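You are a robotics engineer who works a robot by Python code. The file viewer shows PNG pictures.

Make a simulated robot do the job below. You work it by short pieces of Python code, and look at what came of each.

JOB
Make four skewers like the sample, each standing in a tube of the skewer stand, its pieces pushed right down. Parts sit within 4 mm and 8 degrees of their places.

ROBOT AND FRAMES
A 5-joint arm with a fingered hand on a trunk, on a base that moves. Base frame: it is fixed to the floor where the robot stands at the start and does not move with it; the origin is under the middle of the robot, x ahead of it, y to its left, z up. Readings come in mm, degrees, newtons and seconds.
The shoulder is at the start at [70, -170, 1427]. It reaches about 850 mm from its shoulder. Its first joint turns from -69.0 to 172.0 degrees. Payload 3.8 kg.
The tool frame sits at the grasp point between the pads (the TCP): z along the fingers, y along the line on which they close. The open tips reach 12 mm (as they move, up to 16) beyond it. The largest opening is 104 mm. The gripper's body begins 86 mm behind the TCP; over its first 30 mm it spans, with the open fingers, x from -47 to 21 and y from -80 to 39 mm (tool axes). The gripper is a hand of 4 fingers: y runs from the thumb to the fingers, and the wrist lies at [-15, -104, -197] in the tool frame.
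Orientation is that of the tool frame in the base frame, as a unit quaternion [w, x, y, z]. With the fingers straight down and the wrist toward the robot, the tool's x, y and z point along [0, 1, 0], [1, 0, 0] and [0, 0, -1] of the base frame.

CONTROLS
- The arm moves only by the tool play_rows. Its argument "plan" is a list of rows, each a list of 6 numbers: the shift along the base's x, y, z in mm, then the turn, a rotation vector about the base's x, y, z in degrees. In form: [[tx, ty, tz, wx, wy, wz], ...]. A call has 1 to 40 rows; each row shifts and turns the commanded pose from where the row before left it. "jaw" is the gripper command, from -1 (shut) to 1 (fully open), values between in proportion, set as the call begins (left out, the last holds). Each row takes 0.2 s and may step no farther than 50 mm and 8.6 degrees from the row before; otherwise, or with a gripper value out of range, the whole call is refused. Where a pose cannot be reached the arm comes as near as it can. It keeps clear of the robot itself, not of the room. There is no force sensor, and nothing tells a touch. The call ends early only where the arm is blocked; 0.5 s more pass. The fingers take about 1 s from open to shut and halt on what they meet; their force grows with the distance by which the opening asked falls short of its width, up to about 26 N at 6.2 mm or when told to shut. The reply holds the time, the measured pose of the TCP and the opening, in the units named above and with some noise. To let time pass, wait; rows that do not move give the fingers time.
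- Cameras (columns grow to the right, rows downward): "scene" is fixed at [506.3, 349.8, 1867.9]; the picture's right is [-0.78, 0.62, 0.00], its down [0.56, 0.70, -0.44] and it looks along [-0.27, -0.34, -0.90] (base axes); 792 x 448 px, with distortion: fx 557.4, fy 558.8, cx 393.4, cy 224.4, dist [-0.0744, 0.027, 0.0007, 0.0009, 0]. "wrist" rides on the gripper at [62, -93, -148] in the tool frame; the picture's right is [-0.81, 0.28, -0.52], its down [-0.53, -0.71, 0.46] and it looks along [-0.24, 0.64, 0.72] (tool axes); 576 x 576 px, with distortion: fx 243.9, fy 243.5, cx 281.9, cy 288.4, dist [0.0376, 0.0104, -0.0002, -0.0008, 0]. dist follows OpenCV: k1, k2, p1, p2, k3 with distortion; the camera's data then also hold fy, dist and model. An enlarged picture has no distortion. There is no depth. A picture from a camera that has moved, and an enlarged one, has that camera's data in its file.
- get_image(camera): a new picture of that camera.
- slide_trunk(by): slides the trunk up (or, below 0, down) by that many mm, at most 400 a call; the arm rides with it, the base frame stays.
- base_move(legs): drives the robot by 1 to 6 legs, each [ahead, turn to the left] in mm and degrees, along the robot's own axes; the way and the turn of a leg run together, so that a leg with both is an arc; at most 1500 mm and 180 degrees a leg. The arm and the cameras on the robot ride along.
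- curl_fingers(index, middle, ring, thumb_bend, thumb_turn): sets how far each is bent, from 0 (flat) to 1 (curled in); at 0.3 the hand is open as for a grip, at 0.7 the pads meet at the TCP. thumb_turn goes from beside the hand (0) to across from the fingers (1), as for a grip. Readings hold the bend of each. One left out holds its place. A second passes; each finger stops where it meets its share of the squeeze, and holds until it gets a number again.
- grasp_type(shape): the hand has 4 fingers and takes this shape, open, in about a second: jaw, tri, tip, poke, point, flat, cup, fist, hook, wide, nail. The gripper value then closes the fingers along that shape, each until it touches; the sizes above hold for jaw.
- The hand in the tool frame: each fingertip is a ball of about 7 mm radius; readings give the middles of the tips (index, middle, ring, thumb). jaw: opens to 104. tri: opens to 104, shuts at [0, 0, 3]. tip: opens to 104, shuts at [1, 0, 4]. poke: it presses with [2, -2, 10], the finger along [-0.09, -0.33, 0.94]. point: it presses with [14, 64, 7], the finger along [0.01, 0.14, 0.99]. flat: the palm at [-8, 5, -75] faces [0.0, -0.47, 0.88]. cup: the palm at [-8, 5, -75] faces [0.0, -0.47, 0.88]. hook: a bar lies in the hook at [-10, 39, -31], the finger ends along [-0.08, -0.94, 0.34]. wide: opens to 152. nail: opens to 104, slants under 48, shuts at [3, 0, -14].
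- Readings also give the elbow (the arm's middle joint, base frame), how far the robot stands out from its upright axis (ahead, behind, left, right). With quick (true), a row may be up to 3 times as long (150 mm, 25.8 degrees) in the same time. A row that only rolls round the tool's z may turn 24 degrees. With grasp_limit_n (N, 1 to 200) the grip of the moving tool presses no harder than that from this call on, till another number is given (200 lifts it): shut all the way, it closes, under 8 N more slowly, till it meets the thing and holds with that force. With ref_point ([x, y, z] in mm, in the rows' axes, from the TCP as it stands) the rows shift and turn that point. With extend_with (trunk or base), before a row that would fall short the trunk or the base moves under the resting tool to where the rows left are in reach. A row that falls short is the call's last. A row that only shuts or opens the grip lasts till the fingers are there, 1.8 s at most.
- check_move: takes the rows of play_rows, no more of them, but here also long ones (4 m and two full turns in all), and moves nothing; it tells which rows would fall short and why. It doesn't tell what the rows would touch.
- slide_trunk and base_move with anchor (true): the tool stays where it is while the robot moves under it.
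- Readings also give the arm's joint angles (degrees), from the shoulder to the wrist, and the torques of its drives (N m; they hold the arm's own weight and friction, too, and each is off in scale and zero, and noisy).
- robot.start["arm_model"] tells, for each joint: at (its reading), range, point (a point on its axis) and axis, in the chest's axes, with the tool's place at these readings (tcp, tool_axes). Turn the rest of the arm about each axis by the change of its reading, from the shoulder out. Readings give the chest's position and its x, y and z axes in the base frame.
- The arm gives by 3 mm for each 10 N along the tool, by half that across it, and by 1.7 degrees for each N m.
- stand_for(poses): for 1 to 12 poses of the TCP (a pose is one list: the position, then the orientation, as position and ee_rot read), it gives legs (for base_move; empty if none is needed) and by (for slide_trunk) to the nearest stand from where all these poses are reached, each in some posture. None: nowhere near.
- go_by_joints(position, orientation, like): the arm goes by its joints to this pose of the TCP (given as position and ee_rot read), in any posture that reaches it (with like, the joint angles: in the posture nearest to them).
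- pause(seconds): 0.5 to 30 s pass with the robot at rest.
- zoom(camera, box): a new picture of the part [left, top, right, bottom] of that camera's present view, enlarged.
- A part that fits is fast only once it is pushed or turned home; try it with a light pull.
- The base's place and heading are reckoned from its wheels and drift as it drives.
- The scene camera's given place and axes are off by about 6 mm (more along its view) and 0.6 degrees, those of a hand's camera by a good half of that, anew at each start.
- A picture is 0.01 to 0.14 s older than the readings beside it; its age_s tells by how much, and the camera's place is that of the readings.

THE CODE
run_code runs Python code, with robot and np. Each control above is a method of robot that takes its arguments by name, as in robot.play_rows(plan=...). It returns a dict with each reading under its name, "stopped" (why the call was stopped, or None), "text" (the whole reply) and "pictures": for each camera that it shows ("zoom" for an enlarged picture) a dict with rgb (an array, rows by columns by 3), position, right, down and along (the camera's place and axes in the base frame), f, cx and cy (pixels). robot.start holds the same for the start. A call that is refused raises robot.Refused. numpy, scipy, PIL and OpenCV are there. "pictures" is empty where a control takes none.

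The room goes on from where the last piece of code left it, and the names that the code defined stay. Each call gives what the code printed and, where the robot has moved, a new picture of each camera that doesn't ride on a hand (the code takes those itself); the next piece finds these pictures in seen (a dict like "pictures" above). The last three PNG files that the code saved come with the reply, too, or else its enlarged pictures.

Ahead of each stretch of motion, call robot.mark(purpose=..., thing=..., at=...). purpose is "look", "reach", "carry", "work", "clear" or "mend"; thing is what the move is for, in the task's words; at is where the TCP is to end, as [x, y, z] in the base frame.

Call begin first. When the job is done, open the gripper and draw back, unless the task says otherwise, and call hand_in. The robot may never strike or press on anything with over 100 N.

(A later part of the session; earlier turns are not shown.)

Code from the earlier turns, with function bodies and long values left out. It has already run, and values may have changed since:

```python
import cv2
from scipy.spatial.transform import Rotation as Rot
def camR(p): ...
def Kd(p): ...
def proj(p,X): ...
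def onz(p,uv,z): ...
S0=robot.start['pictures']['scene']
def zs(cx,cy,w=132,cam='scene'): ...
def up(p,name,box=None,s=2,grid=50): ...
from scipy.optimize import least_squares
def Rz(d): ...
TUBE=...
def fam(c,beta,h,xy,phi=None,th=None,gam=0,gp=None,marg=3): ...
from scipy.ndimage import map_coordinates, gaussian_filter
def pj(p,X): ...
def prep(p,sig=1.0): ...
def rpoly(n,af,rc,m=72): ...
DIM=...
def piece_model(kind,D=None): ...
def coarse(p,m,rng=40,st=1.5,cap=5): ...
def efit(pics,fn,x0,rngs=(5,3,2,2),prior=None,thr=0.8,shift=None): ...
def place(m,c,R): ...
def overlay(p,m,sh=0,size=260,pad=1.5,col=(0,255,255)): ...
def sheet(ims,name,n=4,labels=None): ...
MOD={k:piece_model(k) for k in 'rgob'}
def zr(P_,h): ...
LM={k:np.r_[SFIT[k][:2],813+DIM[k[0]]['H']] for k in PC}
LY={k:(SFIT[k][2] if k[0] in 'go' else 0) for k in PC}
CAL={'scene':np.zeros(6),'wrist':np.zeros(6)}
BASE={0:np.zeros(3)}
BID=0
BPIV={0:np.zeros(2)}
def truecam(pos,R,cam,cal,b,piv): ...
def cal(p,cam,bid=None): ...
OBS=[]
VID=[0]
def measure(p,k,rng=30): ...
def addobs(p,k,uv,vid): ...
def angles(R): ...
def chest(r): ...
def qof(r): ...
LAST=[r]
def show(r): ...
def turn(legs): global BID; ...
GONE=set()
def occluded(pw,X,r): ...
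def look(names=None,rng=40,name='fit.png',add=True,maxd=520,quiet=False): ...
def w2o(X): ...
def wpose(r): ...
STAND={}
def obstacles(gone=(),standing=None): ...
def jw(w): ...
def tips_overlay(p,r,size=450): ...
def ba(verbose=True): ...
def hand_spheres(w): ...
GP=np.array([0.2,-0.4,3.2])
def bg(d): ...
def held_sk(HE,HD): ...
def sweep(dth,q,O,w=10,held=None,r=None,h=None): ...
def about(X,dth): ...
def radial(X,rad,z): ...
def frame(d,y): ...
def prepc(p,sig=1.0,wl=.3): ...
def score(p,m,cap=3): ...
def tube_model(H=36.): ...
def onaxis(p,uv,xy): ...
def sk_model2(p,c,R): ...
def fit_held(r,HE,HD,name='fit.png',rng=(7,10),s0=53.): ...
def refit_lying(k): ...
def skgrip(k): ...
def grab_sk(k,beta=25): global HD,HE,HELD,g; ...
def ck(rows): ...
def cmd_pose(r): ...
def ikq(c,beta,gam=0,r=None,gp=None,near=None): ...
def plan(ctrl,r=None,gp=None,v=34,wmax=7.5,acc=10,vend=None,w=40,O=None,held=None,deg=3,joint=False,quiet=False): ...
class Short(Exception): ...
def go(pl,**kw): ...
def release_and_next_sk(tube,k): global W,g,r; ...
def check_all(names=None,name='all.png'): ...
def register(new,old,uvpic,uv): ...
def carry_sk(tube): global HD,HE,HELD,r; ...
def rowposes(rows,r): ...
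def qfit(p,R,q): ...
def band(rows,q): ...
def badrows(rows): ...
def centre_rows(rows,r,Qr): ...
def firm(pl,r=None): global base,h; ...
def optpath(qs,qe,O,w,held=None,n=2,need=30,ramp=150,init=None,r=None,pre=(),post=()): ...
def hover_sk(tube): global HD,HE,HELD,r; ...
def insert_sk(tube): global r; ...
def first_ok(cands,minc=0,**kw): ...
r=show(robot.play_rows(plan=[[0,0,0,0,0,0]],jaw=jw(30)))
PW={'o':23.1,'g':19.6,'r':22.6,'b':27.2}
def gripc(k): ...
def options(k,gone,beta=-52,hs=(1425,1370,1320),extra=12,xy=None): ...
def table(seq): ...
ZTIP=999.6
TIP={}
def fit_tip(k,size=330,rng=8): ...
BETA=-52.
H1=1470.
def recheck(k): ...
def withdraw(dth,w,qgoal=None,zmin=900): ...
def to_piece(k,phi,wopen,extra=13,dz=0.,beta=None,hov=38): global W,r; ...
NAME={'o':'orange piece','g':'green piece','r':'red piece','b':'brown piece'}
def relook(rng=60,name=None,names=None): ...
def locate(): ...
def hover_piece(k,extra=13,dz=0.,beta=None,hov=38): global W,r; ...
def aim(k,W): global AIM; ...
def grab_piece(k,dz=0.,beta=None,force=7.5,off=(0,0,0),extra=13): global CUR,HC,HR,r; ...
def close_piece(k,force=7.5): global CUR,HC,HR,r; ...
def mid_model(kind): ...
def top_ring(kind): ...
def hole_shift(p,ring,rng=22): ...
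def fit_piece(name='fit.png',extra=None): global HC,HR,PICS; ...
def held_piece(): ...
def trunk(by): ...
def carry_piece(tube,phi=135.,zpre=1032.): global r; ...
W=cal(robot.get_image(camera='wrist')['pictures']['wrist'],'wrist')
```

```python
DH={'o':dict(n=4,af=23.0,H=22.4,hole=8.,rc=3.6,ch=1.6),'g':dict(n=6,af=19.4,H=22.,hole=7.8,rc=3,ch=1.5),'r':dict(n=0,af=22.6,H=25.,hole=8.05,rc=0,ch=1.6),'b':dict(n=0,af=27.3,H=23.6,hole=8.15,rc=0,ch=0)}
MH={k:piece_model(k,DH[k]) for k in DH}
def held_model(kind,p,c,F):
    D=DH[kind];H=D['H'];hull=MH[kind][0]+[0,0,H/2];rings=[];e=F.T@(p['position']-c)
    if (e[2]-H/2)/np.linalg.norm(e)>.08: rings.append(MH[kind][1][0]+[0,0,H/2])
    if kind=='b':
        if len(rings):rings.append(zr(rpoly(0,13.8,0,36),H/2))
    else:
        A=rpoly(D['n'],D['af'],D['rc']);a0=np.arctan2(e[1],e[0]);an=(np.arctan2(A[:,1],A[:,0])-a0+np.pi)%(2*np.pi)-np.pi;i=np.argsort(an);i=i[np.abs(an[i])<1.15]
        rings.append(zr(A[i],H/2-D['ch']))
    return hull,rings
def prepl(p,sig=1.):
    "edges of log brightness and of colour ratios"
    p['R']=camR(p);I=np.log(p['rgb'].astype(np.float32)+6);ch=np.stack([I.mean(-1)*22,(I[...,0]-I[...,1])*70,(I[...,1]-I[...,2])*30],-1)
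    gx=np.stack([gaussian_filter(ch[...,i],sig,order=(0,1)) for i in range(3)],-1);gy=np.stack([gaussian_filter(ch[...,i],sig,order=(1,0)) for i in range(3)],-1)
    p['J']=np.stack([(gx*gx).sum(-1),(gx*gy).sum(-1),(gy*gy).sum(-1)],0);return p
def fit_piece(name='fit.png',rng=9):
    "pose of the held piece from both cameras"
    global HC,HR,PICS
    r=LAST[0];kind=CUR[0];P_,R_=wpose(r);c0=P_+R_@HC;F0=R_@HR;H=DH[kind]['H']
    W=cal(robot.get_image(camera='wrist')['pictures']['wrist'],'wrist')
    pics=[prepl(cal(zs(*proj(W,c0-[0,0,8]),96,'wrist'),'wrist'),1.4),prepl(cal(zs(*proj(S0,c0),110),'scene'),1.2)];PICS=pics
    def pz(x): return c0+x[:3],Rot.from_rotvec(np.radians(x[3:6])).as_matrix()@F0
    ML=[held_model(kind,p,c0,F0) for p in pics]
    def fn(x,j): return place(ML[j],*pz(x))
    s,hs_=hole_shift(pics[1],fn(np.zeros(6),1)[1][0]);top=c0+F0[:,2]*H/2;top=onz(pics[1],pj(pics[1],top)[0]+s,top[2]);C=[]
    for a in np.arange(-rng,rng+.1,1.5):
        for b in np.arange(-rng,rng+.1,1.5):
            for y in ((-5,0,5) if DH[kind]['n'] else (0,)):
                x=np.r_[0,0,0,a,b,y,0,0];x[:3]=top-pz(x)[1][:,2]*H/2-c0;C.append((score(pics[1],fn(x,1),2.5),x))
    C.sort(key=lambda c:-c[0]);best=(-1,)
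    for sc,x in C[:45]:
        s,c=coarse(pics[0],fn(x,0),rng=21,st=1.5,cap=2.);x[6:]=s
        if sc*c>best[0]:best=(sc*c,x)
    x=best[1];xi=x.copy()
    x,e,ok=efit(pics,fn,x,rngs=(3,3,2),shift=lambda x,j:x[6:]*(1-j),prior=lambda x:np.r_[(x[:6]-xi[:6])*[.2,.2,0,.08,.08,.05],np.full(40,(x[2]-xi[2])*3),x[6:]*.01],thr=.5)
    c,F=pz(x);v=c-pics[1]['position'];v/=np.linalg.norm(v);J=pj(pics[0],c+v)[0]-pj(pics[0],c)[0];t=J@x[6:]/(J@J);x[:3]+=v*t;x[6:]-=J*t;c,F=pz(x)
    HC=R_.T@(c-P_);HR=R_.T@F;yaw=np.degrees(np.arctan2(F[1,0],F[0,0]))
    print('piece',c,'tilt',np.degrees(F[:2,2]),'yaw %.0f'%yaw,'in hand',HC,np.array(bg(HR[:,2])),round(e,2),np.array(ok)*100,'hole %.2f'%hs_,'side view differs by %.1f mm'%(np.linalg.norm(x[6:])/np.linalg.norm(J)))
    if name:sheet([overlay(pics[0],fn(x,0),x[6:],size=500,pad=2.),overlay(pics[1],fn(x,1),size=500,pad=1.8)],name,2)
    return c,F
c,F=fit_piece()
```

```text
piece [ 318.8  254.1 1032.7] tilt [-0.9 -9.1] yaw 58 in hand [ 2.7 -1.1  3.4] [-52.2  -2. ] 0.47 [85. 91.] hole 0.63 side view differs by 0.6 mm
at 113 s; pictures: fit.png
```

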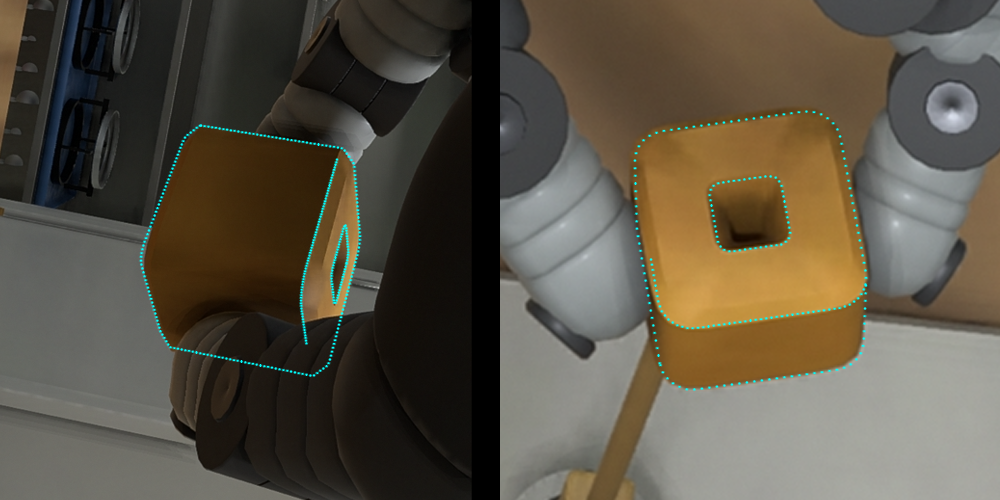

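```python
def align(tube,gap=4.):
    global r
    H=DH[CUR[0]]['H'];b_,g_=bg(HR[:,2]);t=np.r_[TIP[tube][:2],ZTIP+gap+H/2];P_,R_=wpose(LAST[0]);c=P_+R_@HC;dz=c[2]-t[2]
    ctrl=[np.r_[t+[0,0,dz*.45],b_,g_],np.r_[t,b_,g_]] if dz>5 else [np.r_[t,b_,g_]]
    pl=firm(plan(ctrl,gp=HC,O=obstacles(),w=round(PW[CUR[0]]),v=14,acc=6,vend=4))
    r=go(pl);print(r['fingertips']);c,F=fit_piece(rng=4.5);return report(tube,c,F)
def report(tube,c,F):
    H=DH[CUR[0]]['H'];d=(c-TIP[tube])[:2];b=(c-F[:,2]*H/2-TIP[tube]);print('   middle off the tip',d,'bottom',b);return d,b
align(1)
```

```text
rows 5 ikerr 0.00 jmarg 21 end q [-43.1  40.3 120.3 -12.2 -31.5] ang [134.1 -52.2  -2. ] clear (19.2, 'rod1', 3, 80, 208.1) [33, 31, 30, 28, 27, 26, 24, 23, 22, 20, 19] robust 2 | every row is in reach
t 115.1 stop None tcp [ 323.1  245.7 1018.7] ang [133.7 -52.2  -2.4] w 20.4 q [-43.2  40.5 120.3 -11.9 -31.3] chest [-48.2 -21.5  76.3] 1470.3 tq [-1.62, 5.83, 5.11, 0.67, 0.17]
   miss [ 1.51  0.85 -0.32] [0.1  0.22 0.18]
[[1.6, 16.0, 3.6], [-7.4, -2.9, -58.9], [-24.5, -4.0, -66.5], [1.3, -19.7, 3.5]]
piece [ 321.   248.4 1014.3] tilt [ 2.  -1.8] yaw 44 in hand [ 3.7 -1.3  2.4] [-52.3   2.1] 0.48 [87. 90.] hole 0.69 side view differs by 0.3 mm
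   middle off the tip [ 0.6 -0.3] bottom [0.2 0.1 3.8]
at 115 s; pictures: scene, fit.png
```

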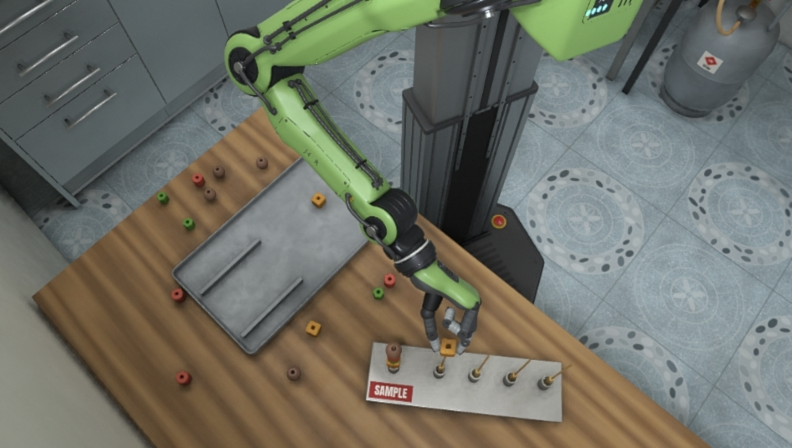

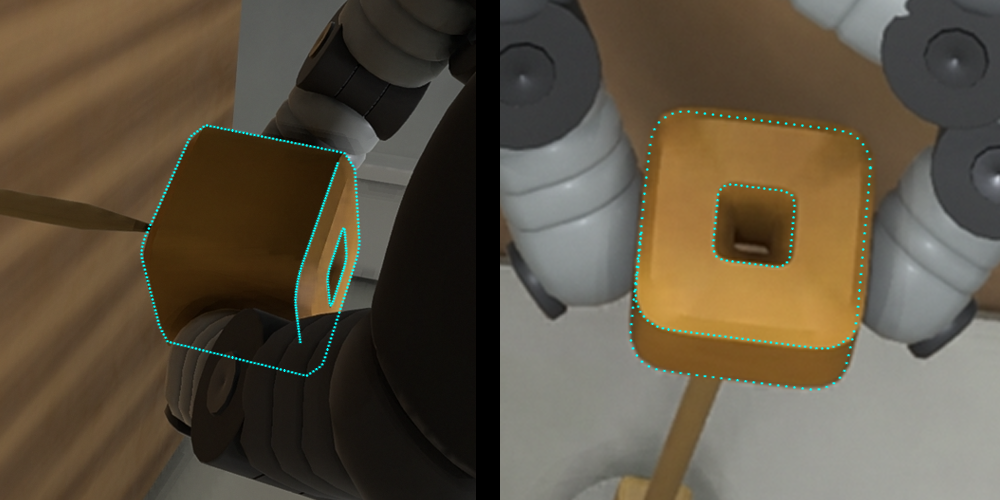

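```python
robot.mark(purpose='work',thing='orange piece',at=[323.,246.,891.])
r=trunk(-35);print(r['fingertips']);c,F=fit_piece(rng=6)
```

```text
t 116.2 stop None tcp [320.3 245.9 983.6] ang [133.6 -52.3  -2.4] w 19.7 q [-43.2  40.3 120.4 -12.  -31.5] chest [-48.4 -20.4  76.3] 1434.7 tq [-0.87, 5.7, 5.01, 0.74, 0.19]
[[1.6, 16.0, 3.6], [-7.4, -2.9, -58.9], [-24.5, -4.0, -66.5], [1.3, -19.7, 3.5]]
piece [320.5 249.2 980.2] tilt [ 1.5 -1.3] yaw 46 in hand [ 1.6 -2.6  3.4] [-52.4   0.9] 0.34 [80. 95.] hole 0.71 side view differs by 0.6 mm
at 116 s; pictures: scene, fit.png
```

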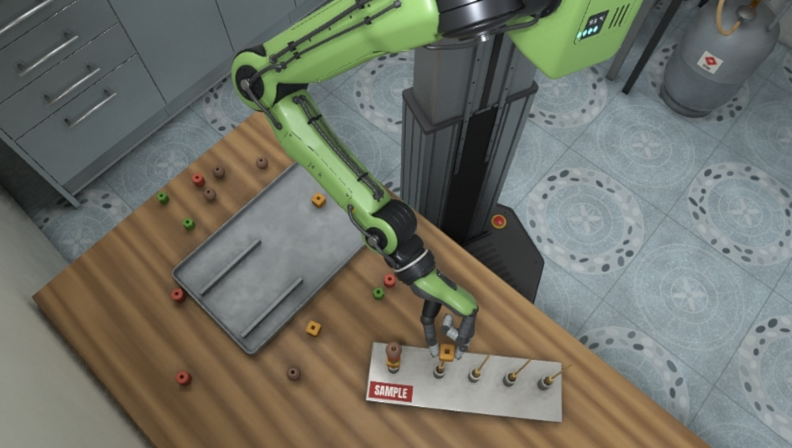

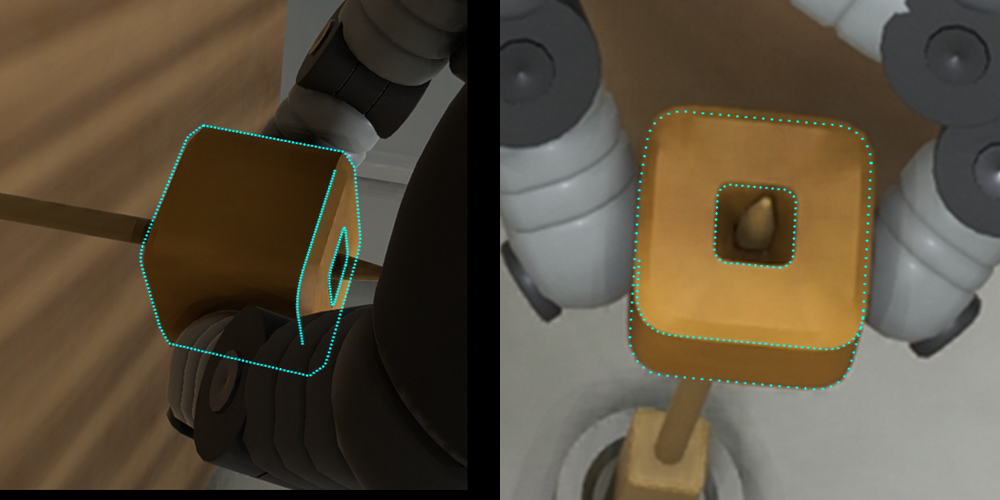

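```python
def side_view(tube,z,name='w.png',w=110):
    W=cal(robot.get_image(camera='wrist')['pictures']['wrist'],'wrist');p=prep(cal(zs(*proj(W,np.r_[TUBE[tube],z]),w,'wrist'),'wrist'));up(p,name,s=1.3,grid=0);return p
r=trunk(-(c[2]-886.7+1.5));print(r['fingertips']);c,F=fit_piece(rng=6);p=side_view(1,870)
```

```text
t 117.8 stop None tcp [320.4 245.7 890. ] ang [133.6 -52.4  -2.5] w 20.1 q [-43.2  40.4 120.4 -11.9 -31.4] chest [-48.3 -21.4  76.3] 1341.6 tq [-2.26, 5.58, 4.06, 0.4, 0.23]
[[0.5, 15.4, 3.3], [-7.4, -2.9, -58.9], [-24.5, -4.0, -66.5], [-0.4, -18.0, 2.3]]
piece [320.  249.8 886.3] tilt [-0.2  0.1] yaw 47 in hand [ 1.7 -1.6  3.7] [-52.3  -2.9] 0.38 [81. 86.] hole 0.60 side view differs by 0.5 mm
at 118 s; pictures: scene, fit.png, w.png
```

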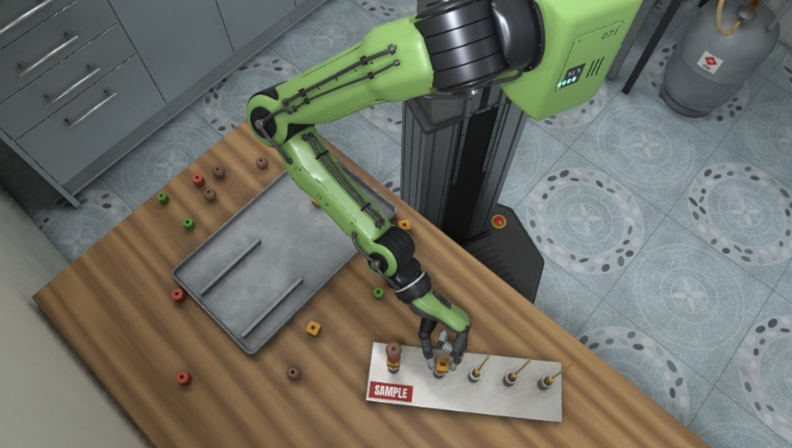

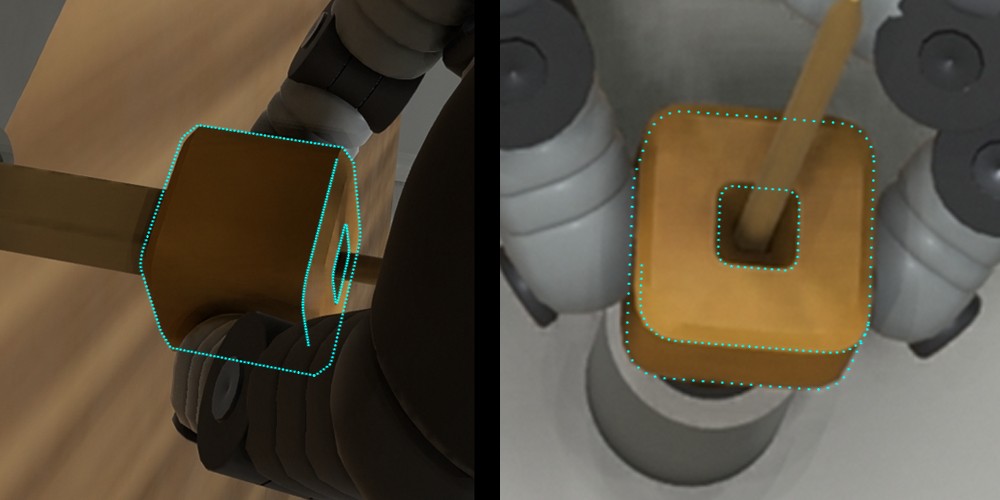

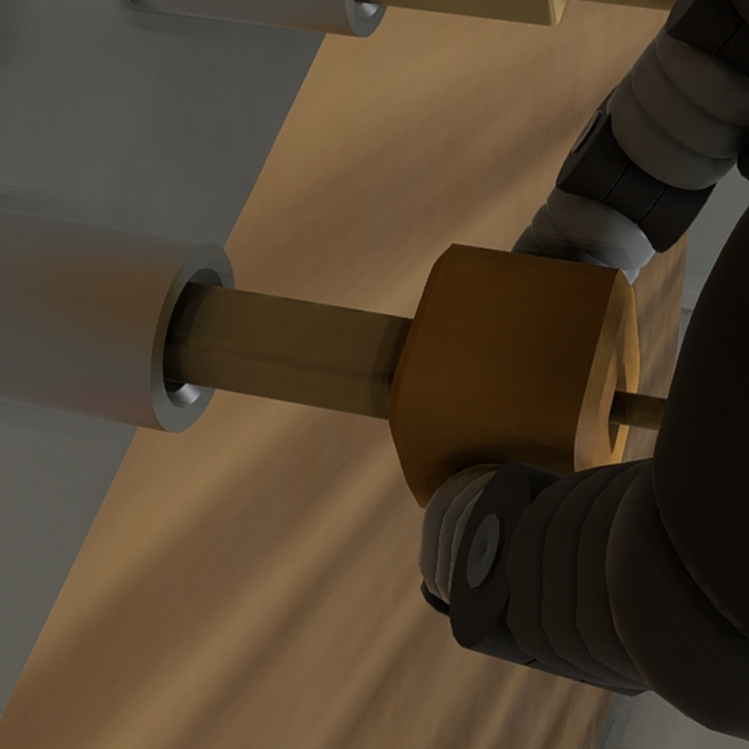

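```python
def release(tube,extra=13):
    global r
    w=round(PW[CUR[0]]+extra);robot.mark(purpose='clear',thing=NAME[CUR[0]],at=[float(v) for v in LAST[0]['position']])
    r=show(robot.play_rows(plan=[[0,0,0,0,0,0]],jaw=jw(w)));STAND[tube]+=1;return w
w=release(1);recheck('g3');recheck('r5')
to_piece('g3',LY['g3']+60,w)
```

```text
t 119.3 stop None tcp [322.  244.9 889.5] ang [133.8 -52.1  -2.2] w 37.6 q [-43.2  40.4 120.3 -11.9 -31.4] chest [-47.9 -21.4  76.3] 1341.6 tq [-0.98, 5.37, 5.14, 0.65, 0.16]
scene g3 [-0.1  0.1  0. ] 1.0 4.7
scene r5 [-3.   0.1 -0. ] 0.4 1.6
[(np.float64(103.95), np.float64(52.89), array([-46.3,  14.2, 112.1,  -4.8, -53.6]))]
withdraw 0 400 900 [-51.2  39.  127.2 -11.5 -37.9] sweep (35.2, 'stack1', 3, 0) (3.5, 'stack1', 3, 0, 78.5) [4, 4, 5, 7, 10, 13, 16, 20, 24, 29, 35] 2
t 120.8 stop None tcp [274.7 210.8 901.8] ang [141.2 -52.5   0.7] w 37.6 q [-51.2  38.4 127.5 -12.1 -38.9] chest [-47.9 -21.5  76.3] 1341.6 tq [-2.58, 3.57, 5.54, 0.59, 0.13]
   miss [-0.17  0.06 -0.33] [ 0.1  -0.63 -0.23]
t 122.2 stop None tcp [339.1  65.3 901.1] ang [118.2 -52.3   0.7] w 37.6 q [-51.2  38.5 127.5 -12.  -38.8] chest [-48.2 -22.4  53.2] 1340.6 tq [-2.64, 4.37, 5.32, 0.69, 0.14]
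seen [('g3', np.True_), ('o2', np.True_), ('b4', np.True_), ('r5', np.True_)]
base [-2.76 -0.16  0.26] res 1.1
rows 5 ikerr 0.00 jmarg 15 end q [-49.6  19.6 120.5  -9.5 -50.3] ang [107.6 -52.   -0. ] clear (23.6, 'g3', 3, 80, 41.9) [73, 68, 63, 58, 53, 48, 43, 37, 33, 28, 24] robust 1 | every row is in reach
   centred [ 0.  -0.1 -0.1 -0.1] half width [0.7 0.5 0.7]
t 123.7 stop None tcp [315.6  53.5 852.5] ang [107.4 -51.9  -0.2] w 31.0 q [-49.8  20.1 120.5  -9.2 -49.8] chest [-48.2 -21.9  53.2] 1340.6 tq [-3.74, 2.54, 5.7, 0.62, 0.12]
   miss [ 1.29 -0.42  0.02] [0.1  0.18 0.23]
[[0.0, 24.0, 3.7], [-8.6, -4.0, -46.7], [-24.5, -6.9, -54.9], [-0.3, -23.9, 3.1]]
seen [('g3', np.True_), ('o2', np.True_), ('b4', False), ('r5', np.True_)]
base [-0.97  0.    0.26] res 1.2
wrist g3 [-0.7 -0.7  0. ] [-2.6 -1.1  0.4] 0.94
scene g3 [-0.   0.1  0. ] 1.0 4.8
at 124 s; pictures: scene, look.png, fit.png
```

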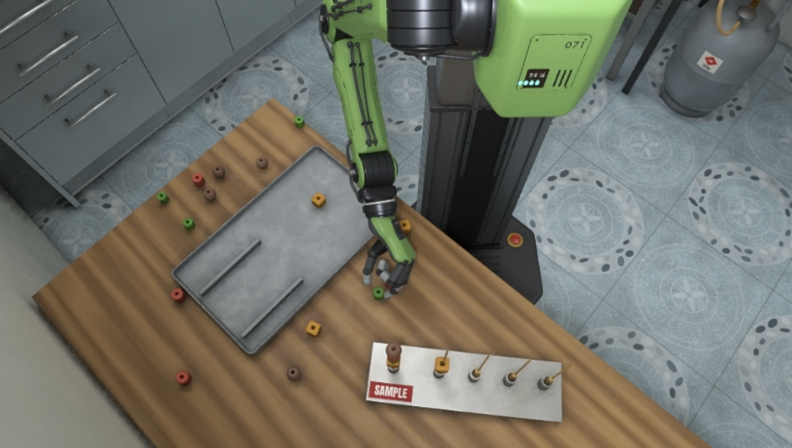

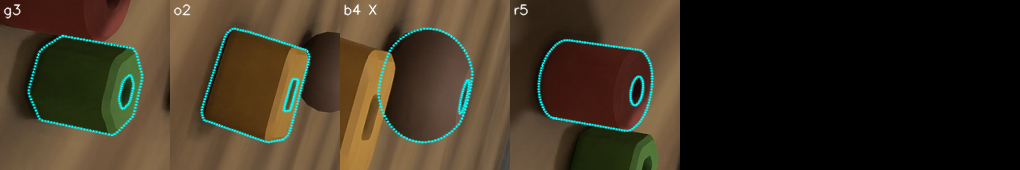

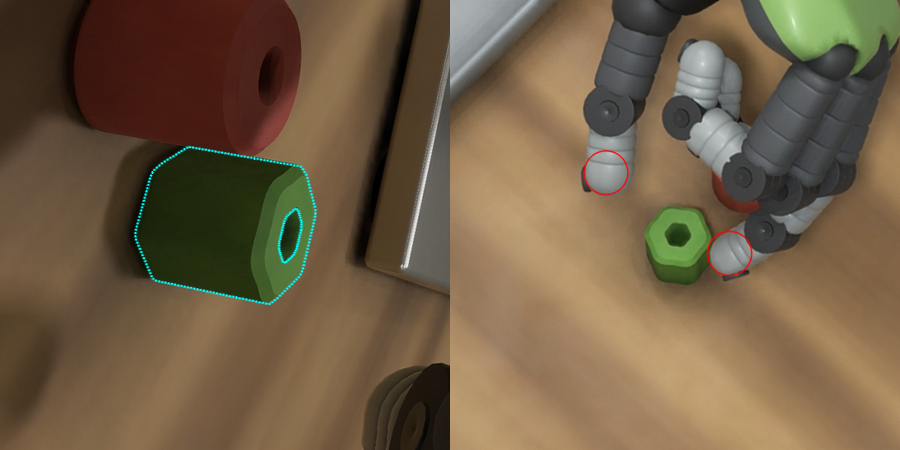

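```python
def close_piece(k,force=7.5):
    global r,HC,HR,CUR
    r=show(robot.play_rows(plan=[[0,0,0,0,0,0]],jaw=-1,grasp_limit_n=force));print(r['fingertips'])
    P_,R_=wpose(r);GONE.add(k);CUR=k;f=np.array(r['fingertips']);HC=R_.T@(LM[k]-[0,0,DIM[k[0]]['H']/2]-P_);HC[1]=(f[0,1]+f[3,1])/2+.4;HR=R_.T@Rz(LY[k])
    fit_piece('fit0.png',rng=6)
grab_piece('g3',dz=.5)
```

```text
rows 5 ikerr 0.00 jmarg 16 end q [-46.3  14.2 112.4  -5.1 -53.6] ang [104.5 -52.    0. ] clear (8.6, 'r5', 7, 80, 4.4) [32, 29, 26, 24, 22, 20, 18, 17, 15, 12, 9] robust 2 | every row is in reach
t 125.0 stop None tcp [311.6  56.4 816. ] ang [104.5 -52.2   0.3] w 31.0 q [-46.4  13.6 112.5  -5.  -54.5] chest [-47.6 -22.3  53.2] 1340.6 tq [-3.95, 1.61, 5.53, 0.67, 0.16]
   miss [-0.89  2.44  1.02] [-0.14 -0.27 -0.01]
off [-0.6  3.   1.2]
t 126.5 stop None tcp [311.5  56.2 816.3] ang [104.5 -52.2   0.3] w 12.0 q [-46.4  13.7 112.6  -5.1 -54.4] chest [-47.8 -22.4  53.2] 1340.6 tq [-4.49, 1.5, 5.44, 0.62, 0.17]
[[0.6, 14.2, 4.9], [-8.2, -3.5, -52.3], [-24.8, -6.6, -60.0], [-0.6, -15.4, 3.2]]
piece [312.7  57.1 810.7] tilt [0.1 1.3] yaw 40 in hand [ 3.  -1.3  5.2] [-52.7  -1.8] 0.26 [69. 95.] hole 0.75 side view differs by 1.0 mm
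at 127 s; pictures: scene, fit0.png
```

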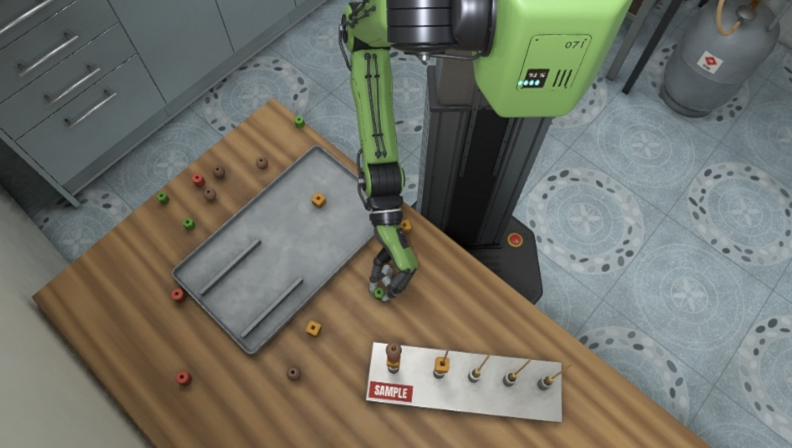

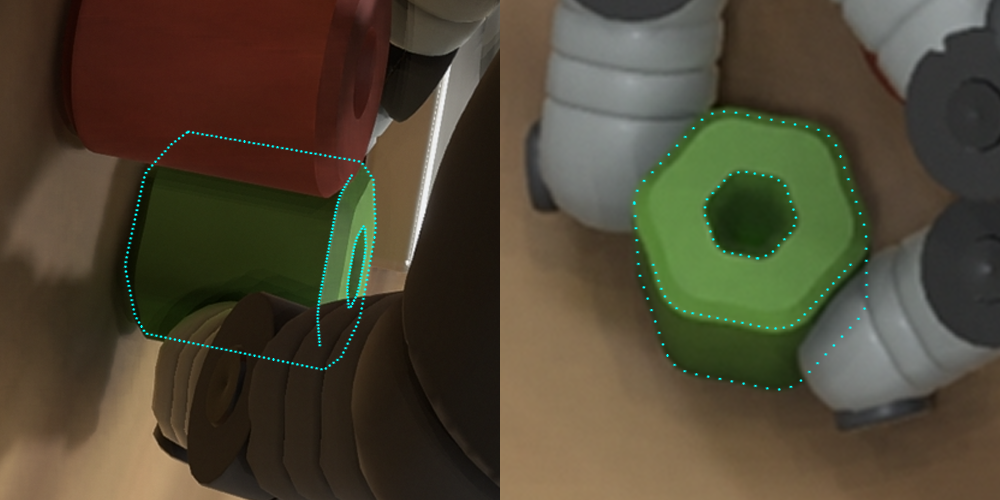

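```python
def tipcheck(tube):
    old=TIP[tube].copy();im=fit_tip(tube);d=np.linalg.norm(TIP[tube]-old)
    if d>1.5: sheet([im],'tip.png',1);print('TIP MOVED',d)
    return d
def bring(tube,phi=135.):
    assert tipcheck(tube)<2.5
    carry_piece(tube,phi);c,F=fit_piece('fit1.png',rng=7.5);report(tube,c,F)
    assert abs(bg(HR[:,2])[0]+52)<9 and abs(bg(HR[:,2])[1])<16 and np.linalg.norm(HC-GP)<8
    return align(tube)
d,b=bring(1)
```

```text
tip 1 [320.4 249.1 999.3] lean [-0.4  0.2] 16.6
heading 76.43 [-43.1  40.7 120.7 -12.2 -31.8]
t 128.5 stop None tcp [311.5  56.1 943.1] ang [104.4 -52.    0.3] w 11.8 q [-46.3  13.7 112.5  -5.2 -54.1] chest [-47.4 -22.1  53.2] 1468.6 tq [-4.45, 2.14, 5.82, 0.66, 0.16]
rows 8 ikerr 0.00 jmarg 20 end q [-46.2  51.1 121.4  -6.5 -26.8] ang [120.  -52.7  -1.8] clear (90.5, 'rod0', 0, 79, 121.7) [100, 108, 103, 99, 95, 93, 93, 93, 92, 91, 91] robust 1 | every row is in reach
   centred [ 0.  -0.5 -0.2 -0.6 -0.6] half width [1.1 0.6 0.9 1.1]
sweep (21.9, 'rod1', 30, 23)
t 130.6 stop None tcp [ 395.    76.7 1037.2] ang [120.3 -52.3  -1.4] w 11.8 q [-46.8  51.7 121.5  -6.5 -26.4] chest [-47.5 -22.   53.2] 1468.6 tq [-0.39, 5.63, 4.28, 0.6, 0.13]
   miss [-1.68 -2.34 -0.39] [-0.39  0.28  0.35]
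t 132.5 stop None tcp [ 317.3  249.  1038.6] ang [144.4 -52.2  -1.5] w 11.8 q [-46.9  52.1 121.4  -5.9 -26.3] chest [-47.7 -20.3  77. ] 1469.6 tq [-0.08, 5.71, 4.52, 0.61, 0.15]
[[-0.4, 13.1, 4.8], [-9.7, -2.2, -59.0], [-25.5, -4.7, -65.2], [-0.6, -15.4, 3.2]]
piece [ 317.8  252.6 1034.7] tilt [ 0.4 -0.6] yaw 82 in hand [ 1.2 -1.2  4.8] [-52.   -0.5] 0.29 [83. 90.] hole 0.71 side view differs by 0.3 mm
   middle off the tip [-2.7  3.5] bottom [-2.7  3.6 24.4]
rows 4 ikerr 0.00 jmarg 19 end q [-44.1  42.1 120.6 -11.9 -31.1] ang [137.2 -52.   -0.5] clear (18.1, 'rod1', 3, 80, 207.9) [35, 33, 31, 29, 28, 26, 24, 23, 21, 20, 18] robust 2 | every row is in reach
t 133.8 stop None tcp [ 319.8  245.1 1017.9] ang [137.4 -52.1  -0.2] w 11.8 q [-44.1  42.2 120.5 -11.8 -31.3] chest [-47.8 -20.8  77. ] 1469.6 tq [-1.49, 5.83, 4.73, 0.73, 0.21]
   miss [ 0.13 -0.85 -0.61] [-0.06 -0.17  0.23]
[[-0.4, 13.1, 4.8], [-9.7, -2.2, -59.0], [-25.5, -4.7, -65.2], [-0.6, -15.4, 3.2]]
piece [ 320.7  248.6 1013.7] tilt [-0.4 -0.3] yaw 73 in hand [ 1.2 -1.   5.3] [-51.6  -0.4] 0.28 [84. 95.] hole 0.71 side view differs by 1.1 mm
   middle off the tip [ 0.3 -0.5] bottom [ 0.4 -0.4  3.4]
at 134 s; pictures: scene, fit1.png, fit.png
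```

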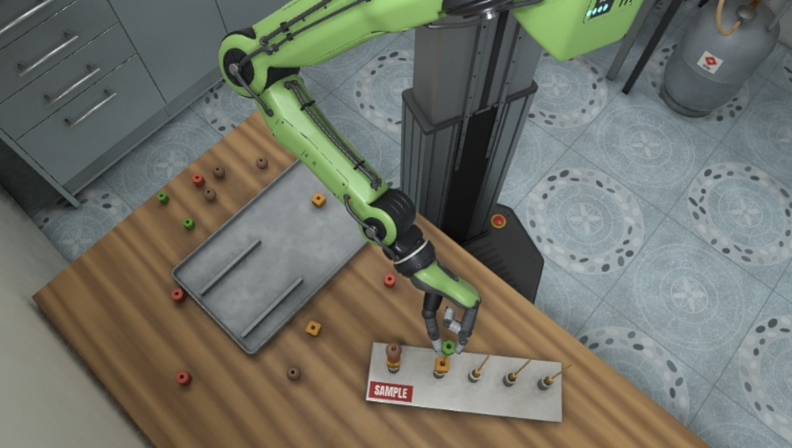

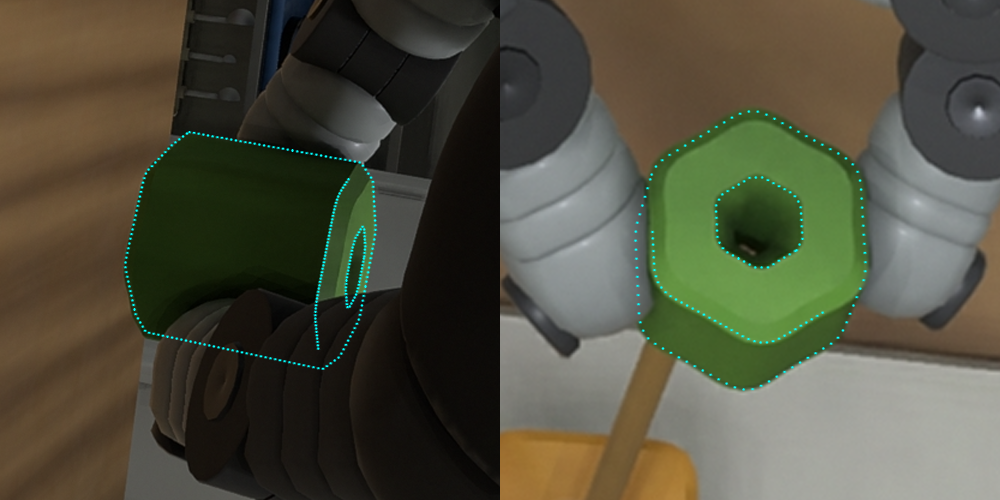

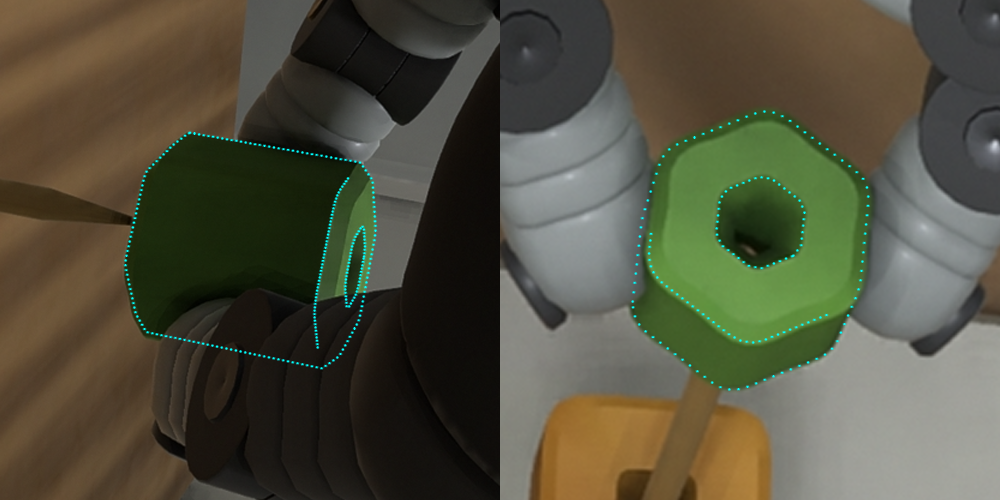

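```python
ZC={'o':886.7,'g':909.0,'r':932.7,'b':957.4}
def push(tube,over=2.):
    global r
    P_,R_=wpose(LAST[0]);c=P_+R_@HC;by=-(c[2]-ZC[CUR[0]]+over)
    robot.mark(purpose='work',thing=NAME[CUR[0]],at=[float(v) for v in np.array(LAST[0]['position'])+[0,0,by]])
    r=trunk(by);print(r['fingertips']);c,F=fit_piece(rng=6);side_view(tube,ZC[CUR[0]]-15);return c
c=push(1)
```

```text
t 135.6 stop None tcp [319.6 244.2 912.5] ang [137.4 -52.3  -0.2] w 11.5 q [-44.2  42.2 120.6 -11.7 -31.2] chest [-49.2 -20.7  77. ] 1363.6 tq [-1.58, 4.93, 3.61, 0.25, 0.16]
[[-0.4, 13.1, 4.8], [-9.7, -2.2, -59.0], [-25.4, -4.6, -65.4], [-1.0, -15.8, 3.3]]
piece [320.3 248.9 908.4] tilt [-0.7  0.2] yaw 74 in hand [ 0.7 -0.   5.8] [-52.   -1.3] 0.29 [88. 87.] hole 0.57 side view differs by 0.9 mm
at 136 s; pictures: scene, fit.png, w.png
```

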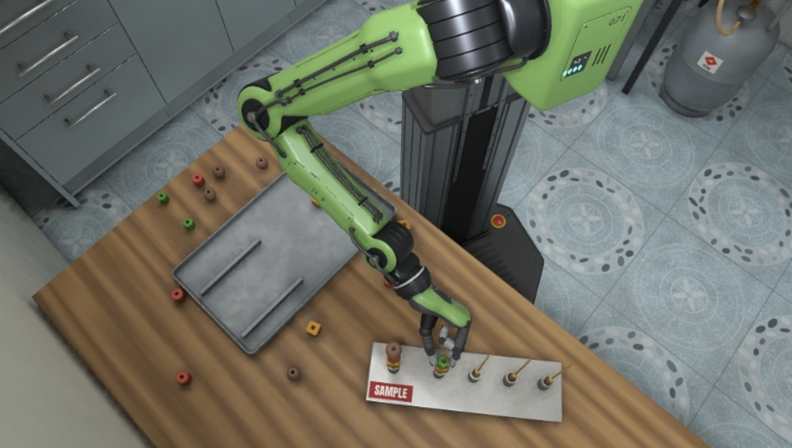

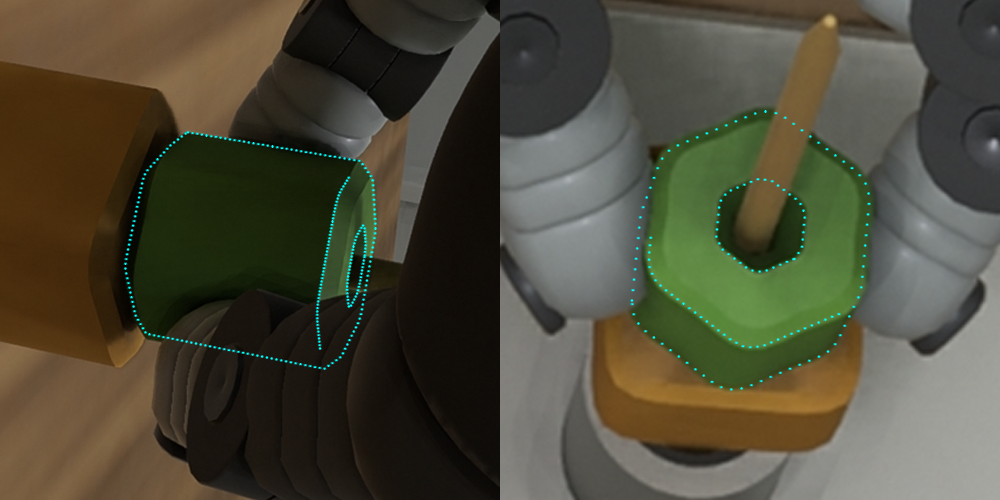

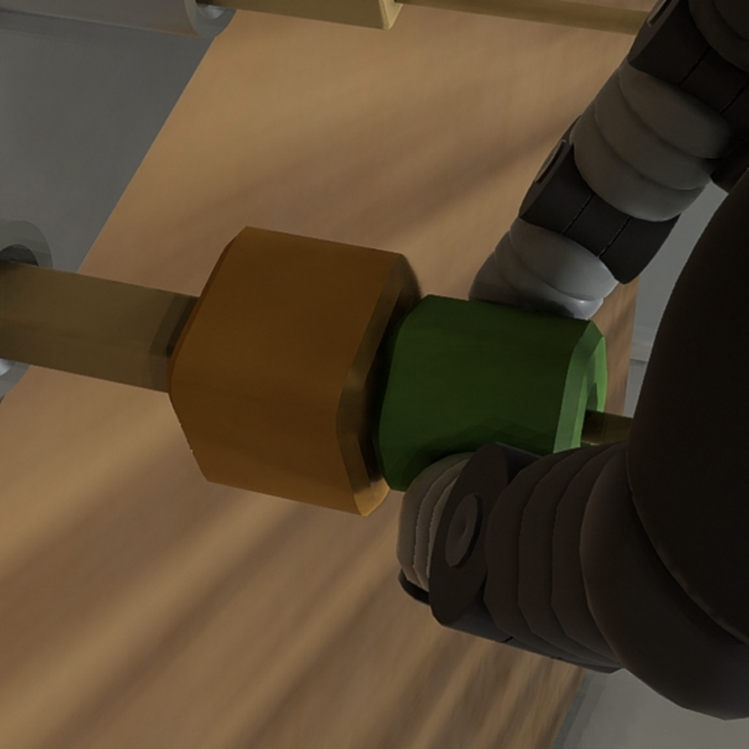

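```python
w=release(1);assert recheck('r5') or True
base,h=chest(r)
for z in (0,38): print(fam(w2o(gripc('r5')+[0,0,z]),BETA,h,base[:2],th=base[2],marg=0))
to_piece('r5',118,w)
```

```text
t 137.1 stop None tcp [320.9 244.2 910.8] ang [137.2 -52.   -0.3] w 35.1 q [-44.2  42.2 120.4 -11.7 -31.2] chest [-48.8 -20.6  77. ] 1363.5 tq [-1.07, 5.58, 4.98, 0.62, 0.16]
scene r5 [-1.3 -0.7 -0. ] 0.5 1.7
[(np.float64(142.64), np.float64(76.96), array([-61.8,  30.5,  96.5,  28.2, -48.8]))]
[]
[(np.float64(117.74), np.float64(62.58), array([-53.6,  18.6, 105.5,   9.5, -52.3]))]
withdraw -4 390 900 [-56.4  47.  119.2   3.9 -37.1] sweep (54.0, 'stack0', 3, -3) (2.7, 'stack1', 0, 0, 91.5) [3, 4, 6, 10, 14, 19, 24, 31, 38, 46, 56] 2
t 138.7 stop None tcp [279.6 180.5 903.5] ang [150.3 -51.9  -0.3] w 35.2 q [-56.6  46.9 119.9   3.5 -37.2] chest [-47.7 -21.4  77. ] 1361.6 tq [-2.52, 4.28, 4.88, 0.58, 0.12]
   miss [-2.15 -1.51  1.37] [-0.01  0.23 -0.01]
t 140.2 stop None tcp [321.7  95.7 903. ] ang [135.9 -52.1  -0.4] w 35.2 q [-56.5  46.7 119.6   3.7 -37.2] chest [-48.1 -21.7  62.8] 1363.8 tq [-2.8, 3.96, 4.31, 0.76, 0.13]
seen [('r5', np.True_)]
base [-0.57  0.79  0.52] res 0.5
rows 6 ikerr 0.00 jmarg 7 end q [-58.9  26.5 113.1   8.2 -49.4] ang [125. -52.  -0.] clear (22.8, 'r5', 3, 80, 43.3) [82, 80, 73, 66, 58, 51, 45, 38, 32, 27, 23] robust 2 | every row is in reach
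t 141.9 stop None tcp [278.8  43.8 854.2] ang [124.4 -51.9   0.1] w 37.0 q [-59.1  26.4 113.1   8.5 -49.7] chest [-48.  -21.5  62.8] 1363.7 tq [-5.77, 2.52, 4.94, 0.67, 0.13]
   miss [-0.44 -0.64  0.28] [-0.1   0.07 -0.08]
[[-0.1, 25.4, 4.0], [-7.9, -3.6, -46.2], [-25.4, -7.0, -56.6], [-0.3, -26.4, 3.2]]
seen [('o2', np.True_), ('o4', False), ('b4', False), ('r5', False)]
base [-0.42  0.86  0.44] res 0.3
wrist r5 [ 1.2 -0.5  0. ] [-1.9  9.7 -0.3] 0.88
scene r5 [-0.2  0.  -0. ] 1.0 4.8
at 142 s; pictures: scene, look.png, fit.png
```

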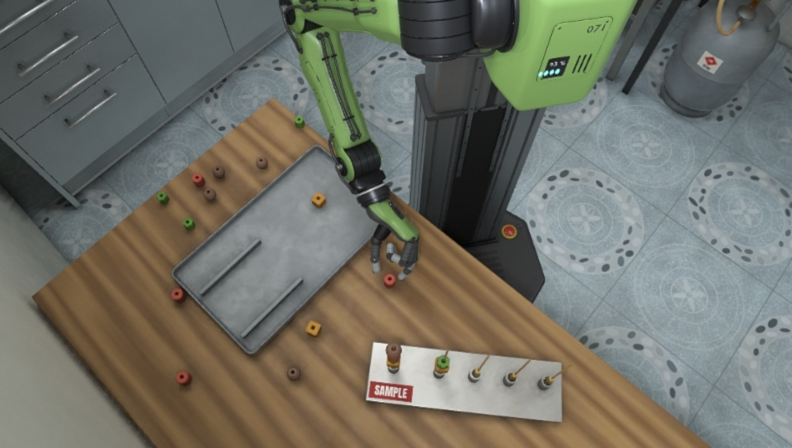

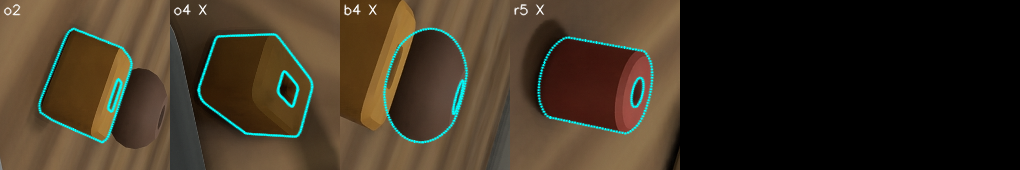

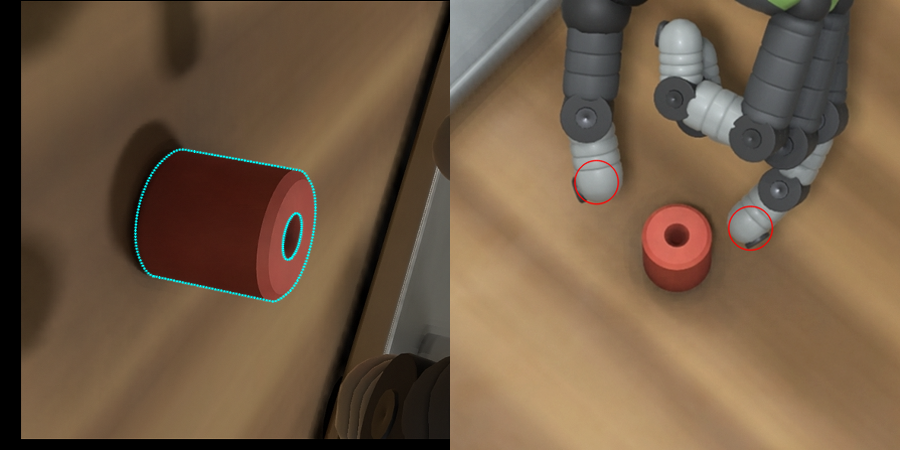

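```python
import types
def look(names=None,rng=40,name='fit.png',add=True,maxd=520,quiet=False):
    r=LAST[0];W=cal(robot.get_image(camera='wrist')['pictures']['wrist'],'wrist');VID[0]+=1;ims=[];lab=[];out={}
    for k in (names or [k for k in LM if k not in GONE and k[0] in 'rgob']):
        Xc=(LM[k]-W['position'])@W['R']
        if Xc[2]<40 or np.linalg.norm(Xc)>maxd: continue
        c=proj(W,LM[k]-[0,0,8]);m=16*244/Xc[2]+8
        if not(m<c[0]<576-m and m<c[1]<576-m) or (names is None and occluded(W,LM[k]-[0,0,6],r)): continue
        w=max(96,min(200,5*m));p=cal(zs(c[0],c[1],w,'wrist'),'wrist');prep(p)
        uv,e,ok,sc,im,x=measure(p,k,rng);good=bool(ok>.72 and e<.6 and abs(x[2])<4)
        ims.append(im);lab.append(k+('' if good else ' X'));out[k]=(p,uv,good)
        if not quiet:print(k,x,round(e,2),ok,round(sc,1),good)
        if good and add:addobs(p,k,uv,VID[0])
    if ims and name:sheet(ims,name,6,lab)
    return W,out
grab_piece('r5',off=(.5,-.3,0))
assert abs(bg(HR[:,2])[0]+52)<6 and abs(bg(HR[:,2])[1])<12
d,b=bring(1)
```

```text
rows 5 ikerr 0.00 jmarg 7 end q [-53.9  18.8 105.3  10.  -52.2] ang [118.6 -52.    0. ] clear (24.3, 'rim', 16, 80, 5.3) [63, 60, 55, 51, 47, 43, 39, 35, 32, 28, 24] robust 1 | every row is in reach
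   centred [0.  0.2 0.1 0.1] half width [0.7 0.6 0.7]
t 143.3 stop None tcp [279.3  44.8 814.6] ang [118.  -52.1  -0.1] w 37.0 q [-53.8  18.5 104.7  10.7 -52.5] chest [-48.2 -21.4  62.8] 1363.7 tq [-6.25, 2.55, 4.45, 0.83, 0.2]
   miss [-0.1   0.04 -1.32] [ 0.08 -0.05 -0.06]
off [ 0.4  0.2 -1.2]
t 145.0 stop None tcp [279.4  44.4 814.7] ang [118.2 -52.1  -0.1] w 19.5 q [-53.9  18.6 104.8  10.7 -52.4] chest [-48.1 -21.5  62.8] 1363.7 tq [-5.76, 2.18, 4.56, 0.76, 0.17]
[[0.0, 15.5, 3.9], [-7.8, -2.9, -51.8], [-24.9, -6.5, -61.1], [-0.1, -14.6, 2.1]]
piece [280.5  48.  813. ] tilt [-0.3  0.2] yaw -1 in hand [ 0.2 -0.8  2.5] [-52.   -0.6] 0.26 [81. 97.] hole 0.72 side view differs by 0.9 mm
tip 1 [320.5 249.1 999.3] lean [-0.3  0.1] 16.9
heading 76.42 [-43.1  40.  120.8 -13.7 -31.9]
t 146.8 stop None tcp [279.4  43.5 919.9] ang [118.2 -52.1  -0.1] w 19.5 q [-53.8  18.6 104.8  10.7 -52.5] chest [-48.5 -22.7  62.8] 1469.6 tq [-6.45, 1.64, 4.87, 0.67, 0.11]
rows 9 ikerr 0.00 jmarg 12 end q [-45.4  48.3 122.  -10.3 -27.5] ang [127.3 -52.   -0.6] clear (32.9, 'rod0', 0, 73, 102.5) [119, 126, 110, 94, 79, 65, 54, 47, 38, 33, 34] robust 1 | every row is in reach
   centred [ 0.  -0.2 -0.2 -0.5 -0.2] half width [0.7 0.6 0.7 0.8]
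sweep (21.9, 'rod1', 30, 14)
t 149.1 stop None tcp [ 373.2  149.4 1032.2] ang [126.6 -51.8  -0.6] w 19.1 q [-45.6  47.9 122.  -10.3 -27.8] chest [-47.8 -21.8  62.8] 1469.8 tq [-0.52, 5.32, 4.58, 0.67, 0.12]
   miss [-0.86 -0.14 -1.46] [-0.08  0.14 -0.21]
t 150.5 stop None tcp [ 319.4  246.3 1033. ] ang [141.1 -51.9  -0.6] w 19.0 q [-45.8  48.3 121.8  -9.7 -27.7] chest [-47.7 -22.3  76.8] 1469.8 tq [-1.08, 5.41, 4.59, 0.69, 0.15]
[[1.0, 16.0, 5.0], [-8.0, -2.0, -59.0], [-25.3, -4.1, -66.1], [-0.1, -14.8, 2.4]]
piece [ 318.6  251.2 1031.5] tilt [-0.6  1.4] yaw 23 in hand [-0.1 -0.6  2.5] [-52.6  -2.8] 0.32 [84. 96.] hole 0.70 side view differs by 1.4 mm
   middle off the tip [-1.9  2.1] bottom [-1.7  1.8 19.7]
rows 4 ikerr 0.00 jmarg 20 end q [-44.2  42.4 119.   -8.5 -30.8] ang [136.5 -52.6  -2.8] clear (18.1, 'rod1', 3, 80, 206.5) [31, 29, 28, 27, 25, 24, 23, 22, 20, 19, 18] robust 2 | every row is in reach
t 151.8 stop None tcp [ 321.4  243.  1018.5] ang [135.7 -52.3  -3. ] w 19.0 q [-44.4  42.4 119.   -8.3 -30.7] chest [-47.9 -21.6  76.8] 1469.8 tq [-1.03, 5.77, 5.25, 0.57, 0.16]
   miss [ 0.2  -1.23  0.92] [-0.1   0.31 -0.16]
[[1.0, 16.0, 5.0], [-8.0, -2.0, -59.0], [-25.3, -4.1, -66.1], [-0.1, -14.8, 2.4]]
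piece [ 320.3  249.4 1015.8] tilt [-0.1 -0.2] yaw 19 in hand [0.4 0.6 4. ] [-52.2  -2.9] 0.44 [84. 95.] hole 0.70 side view differs by 0.2 mm
   middle off the tip [-0.2  0.3] bottom [-0.2  0.3  4. ]
at 152 s; pictures: scene, fit0.png, fit1.png, fit.png
```

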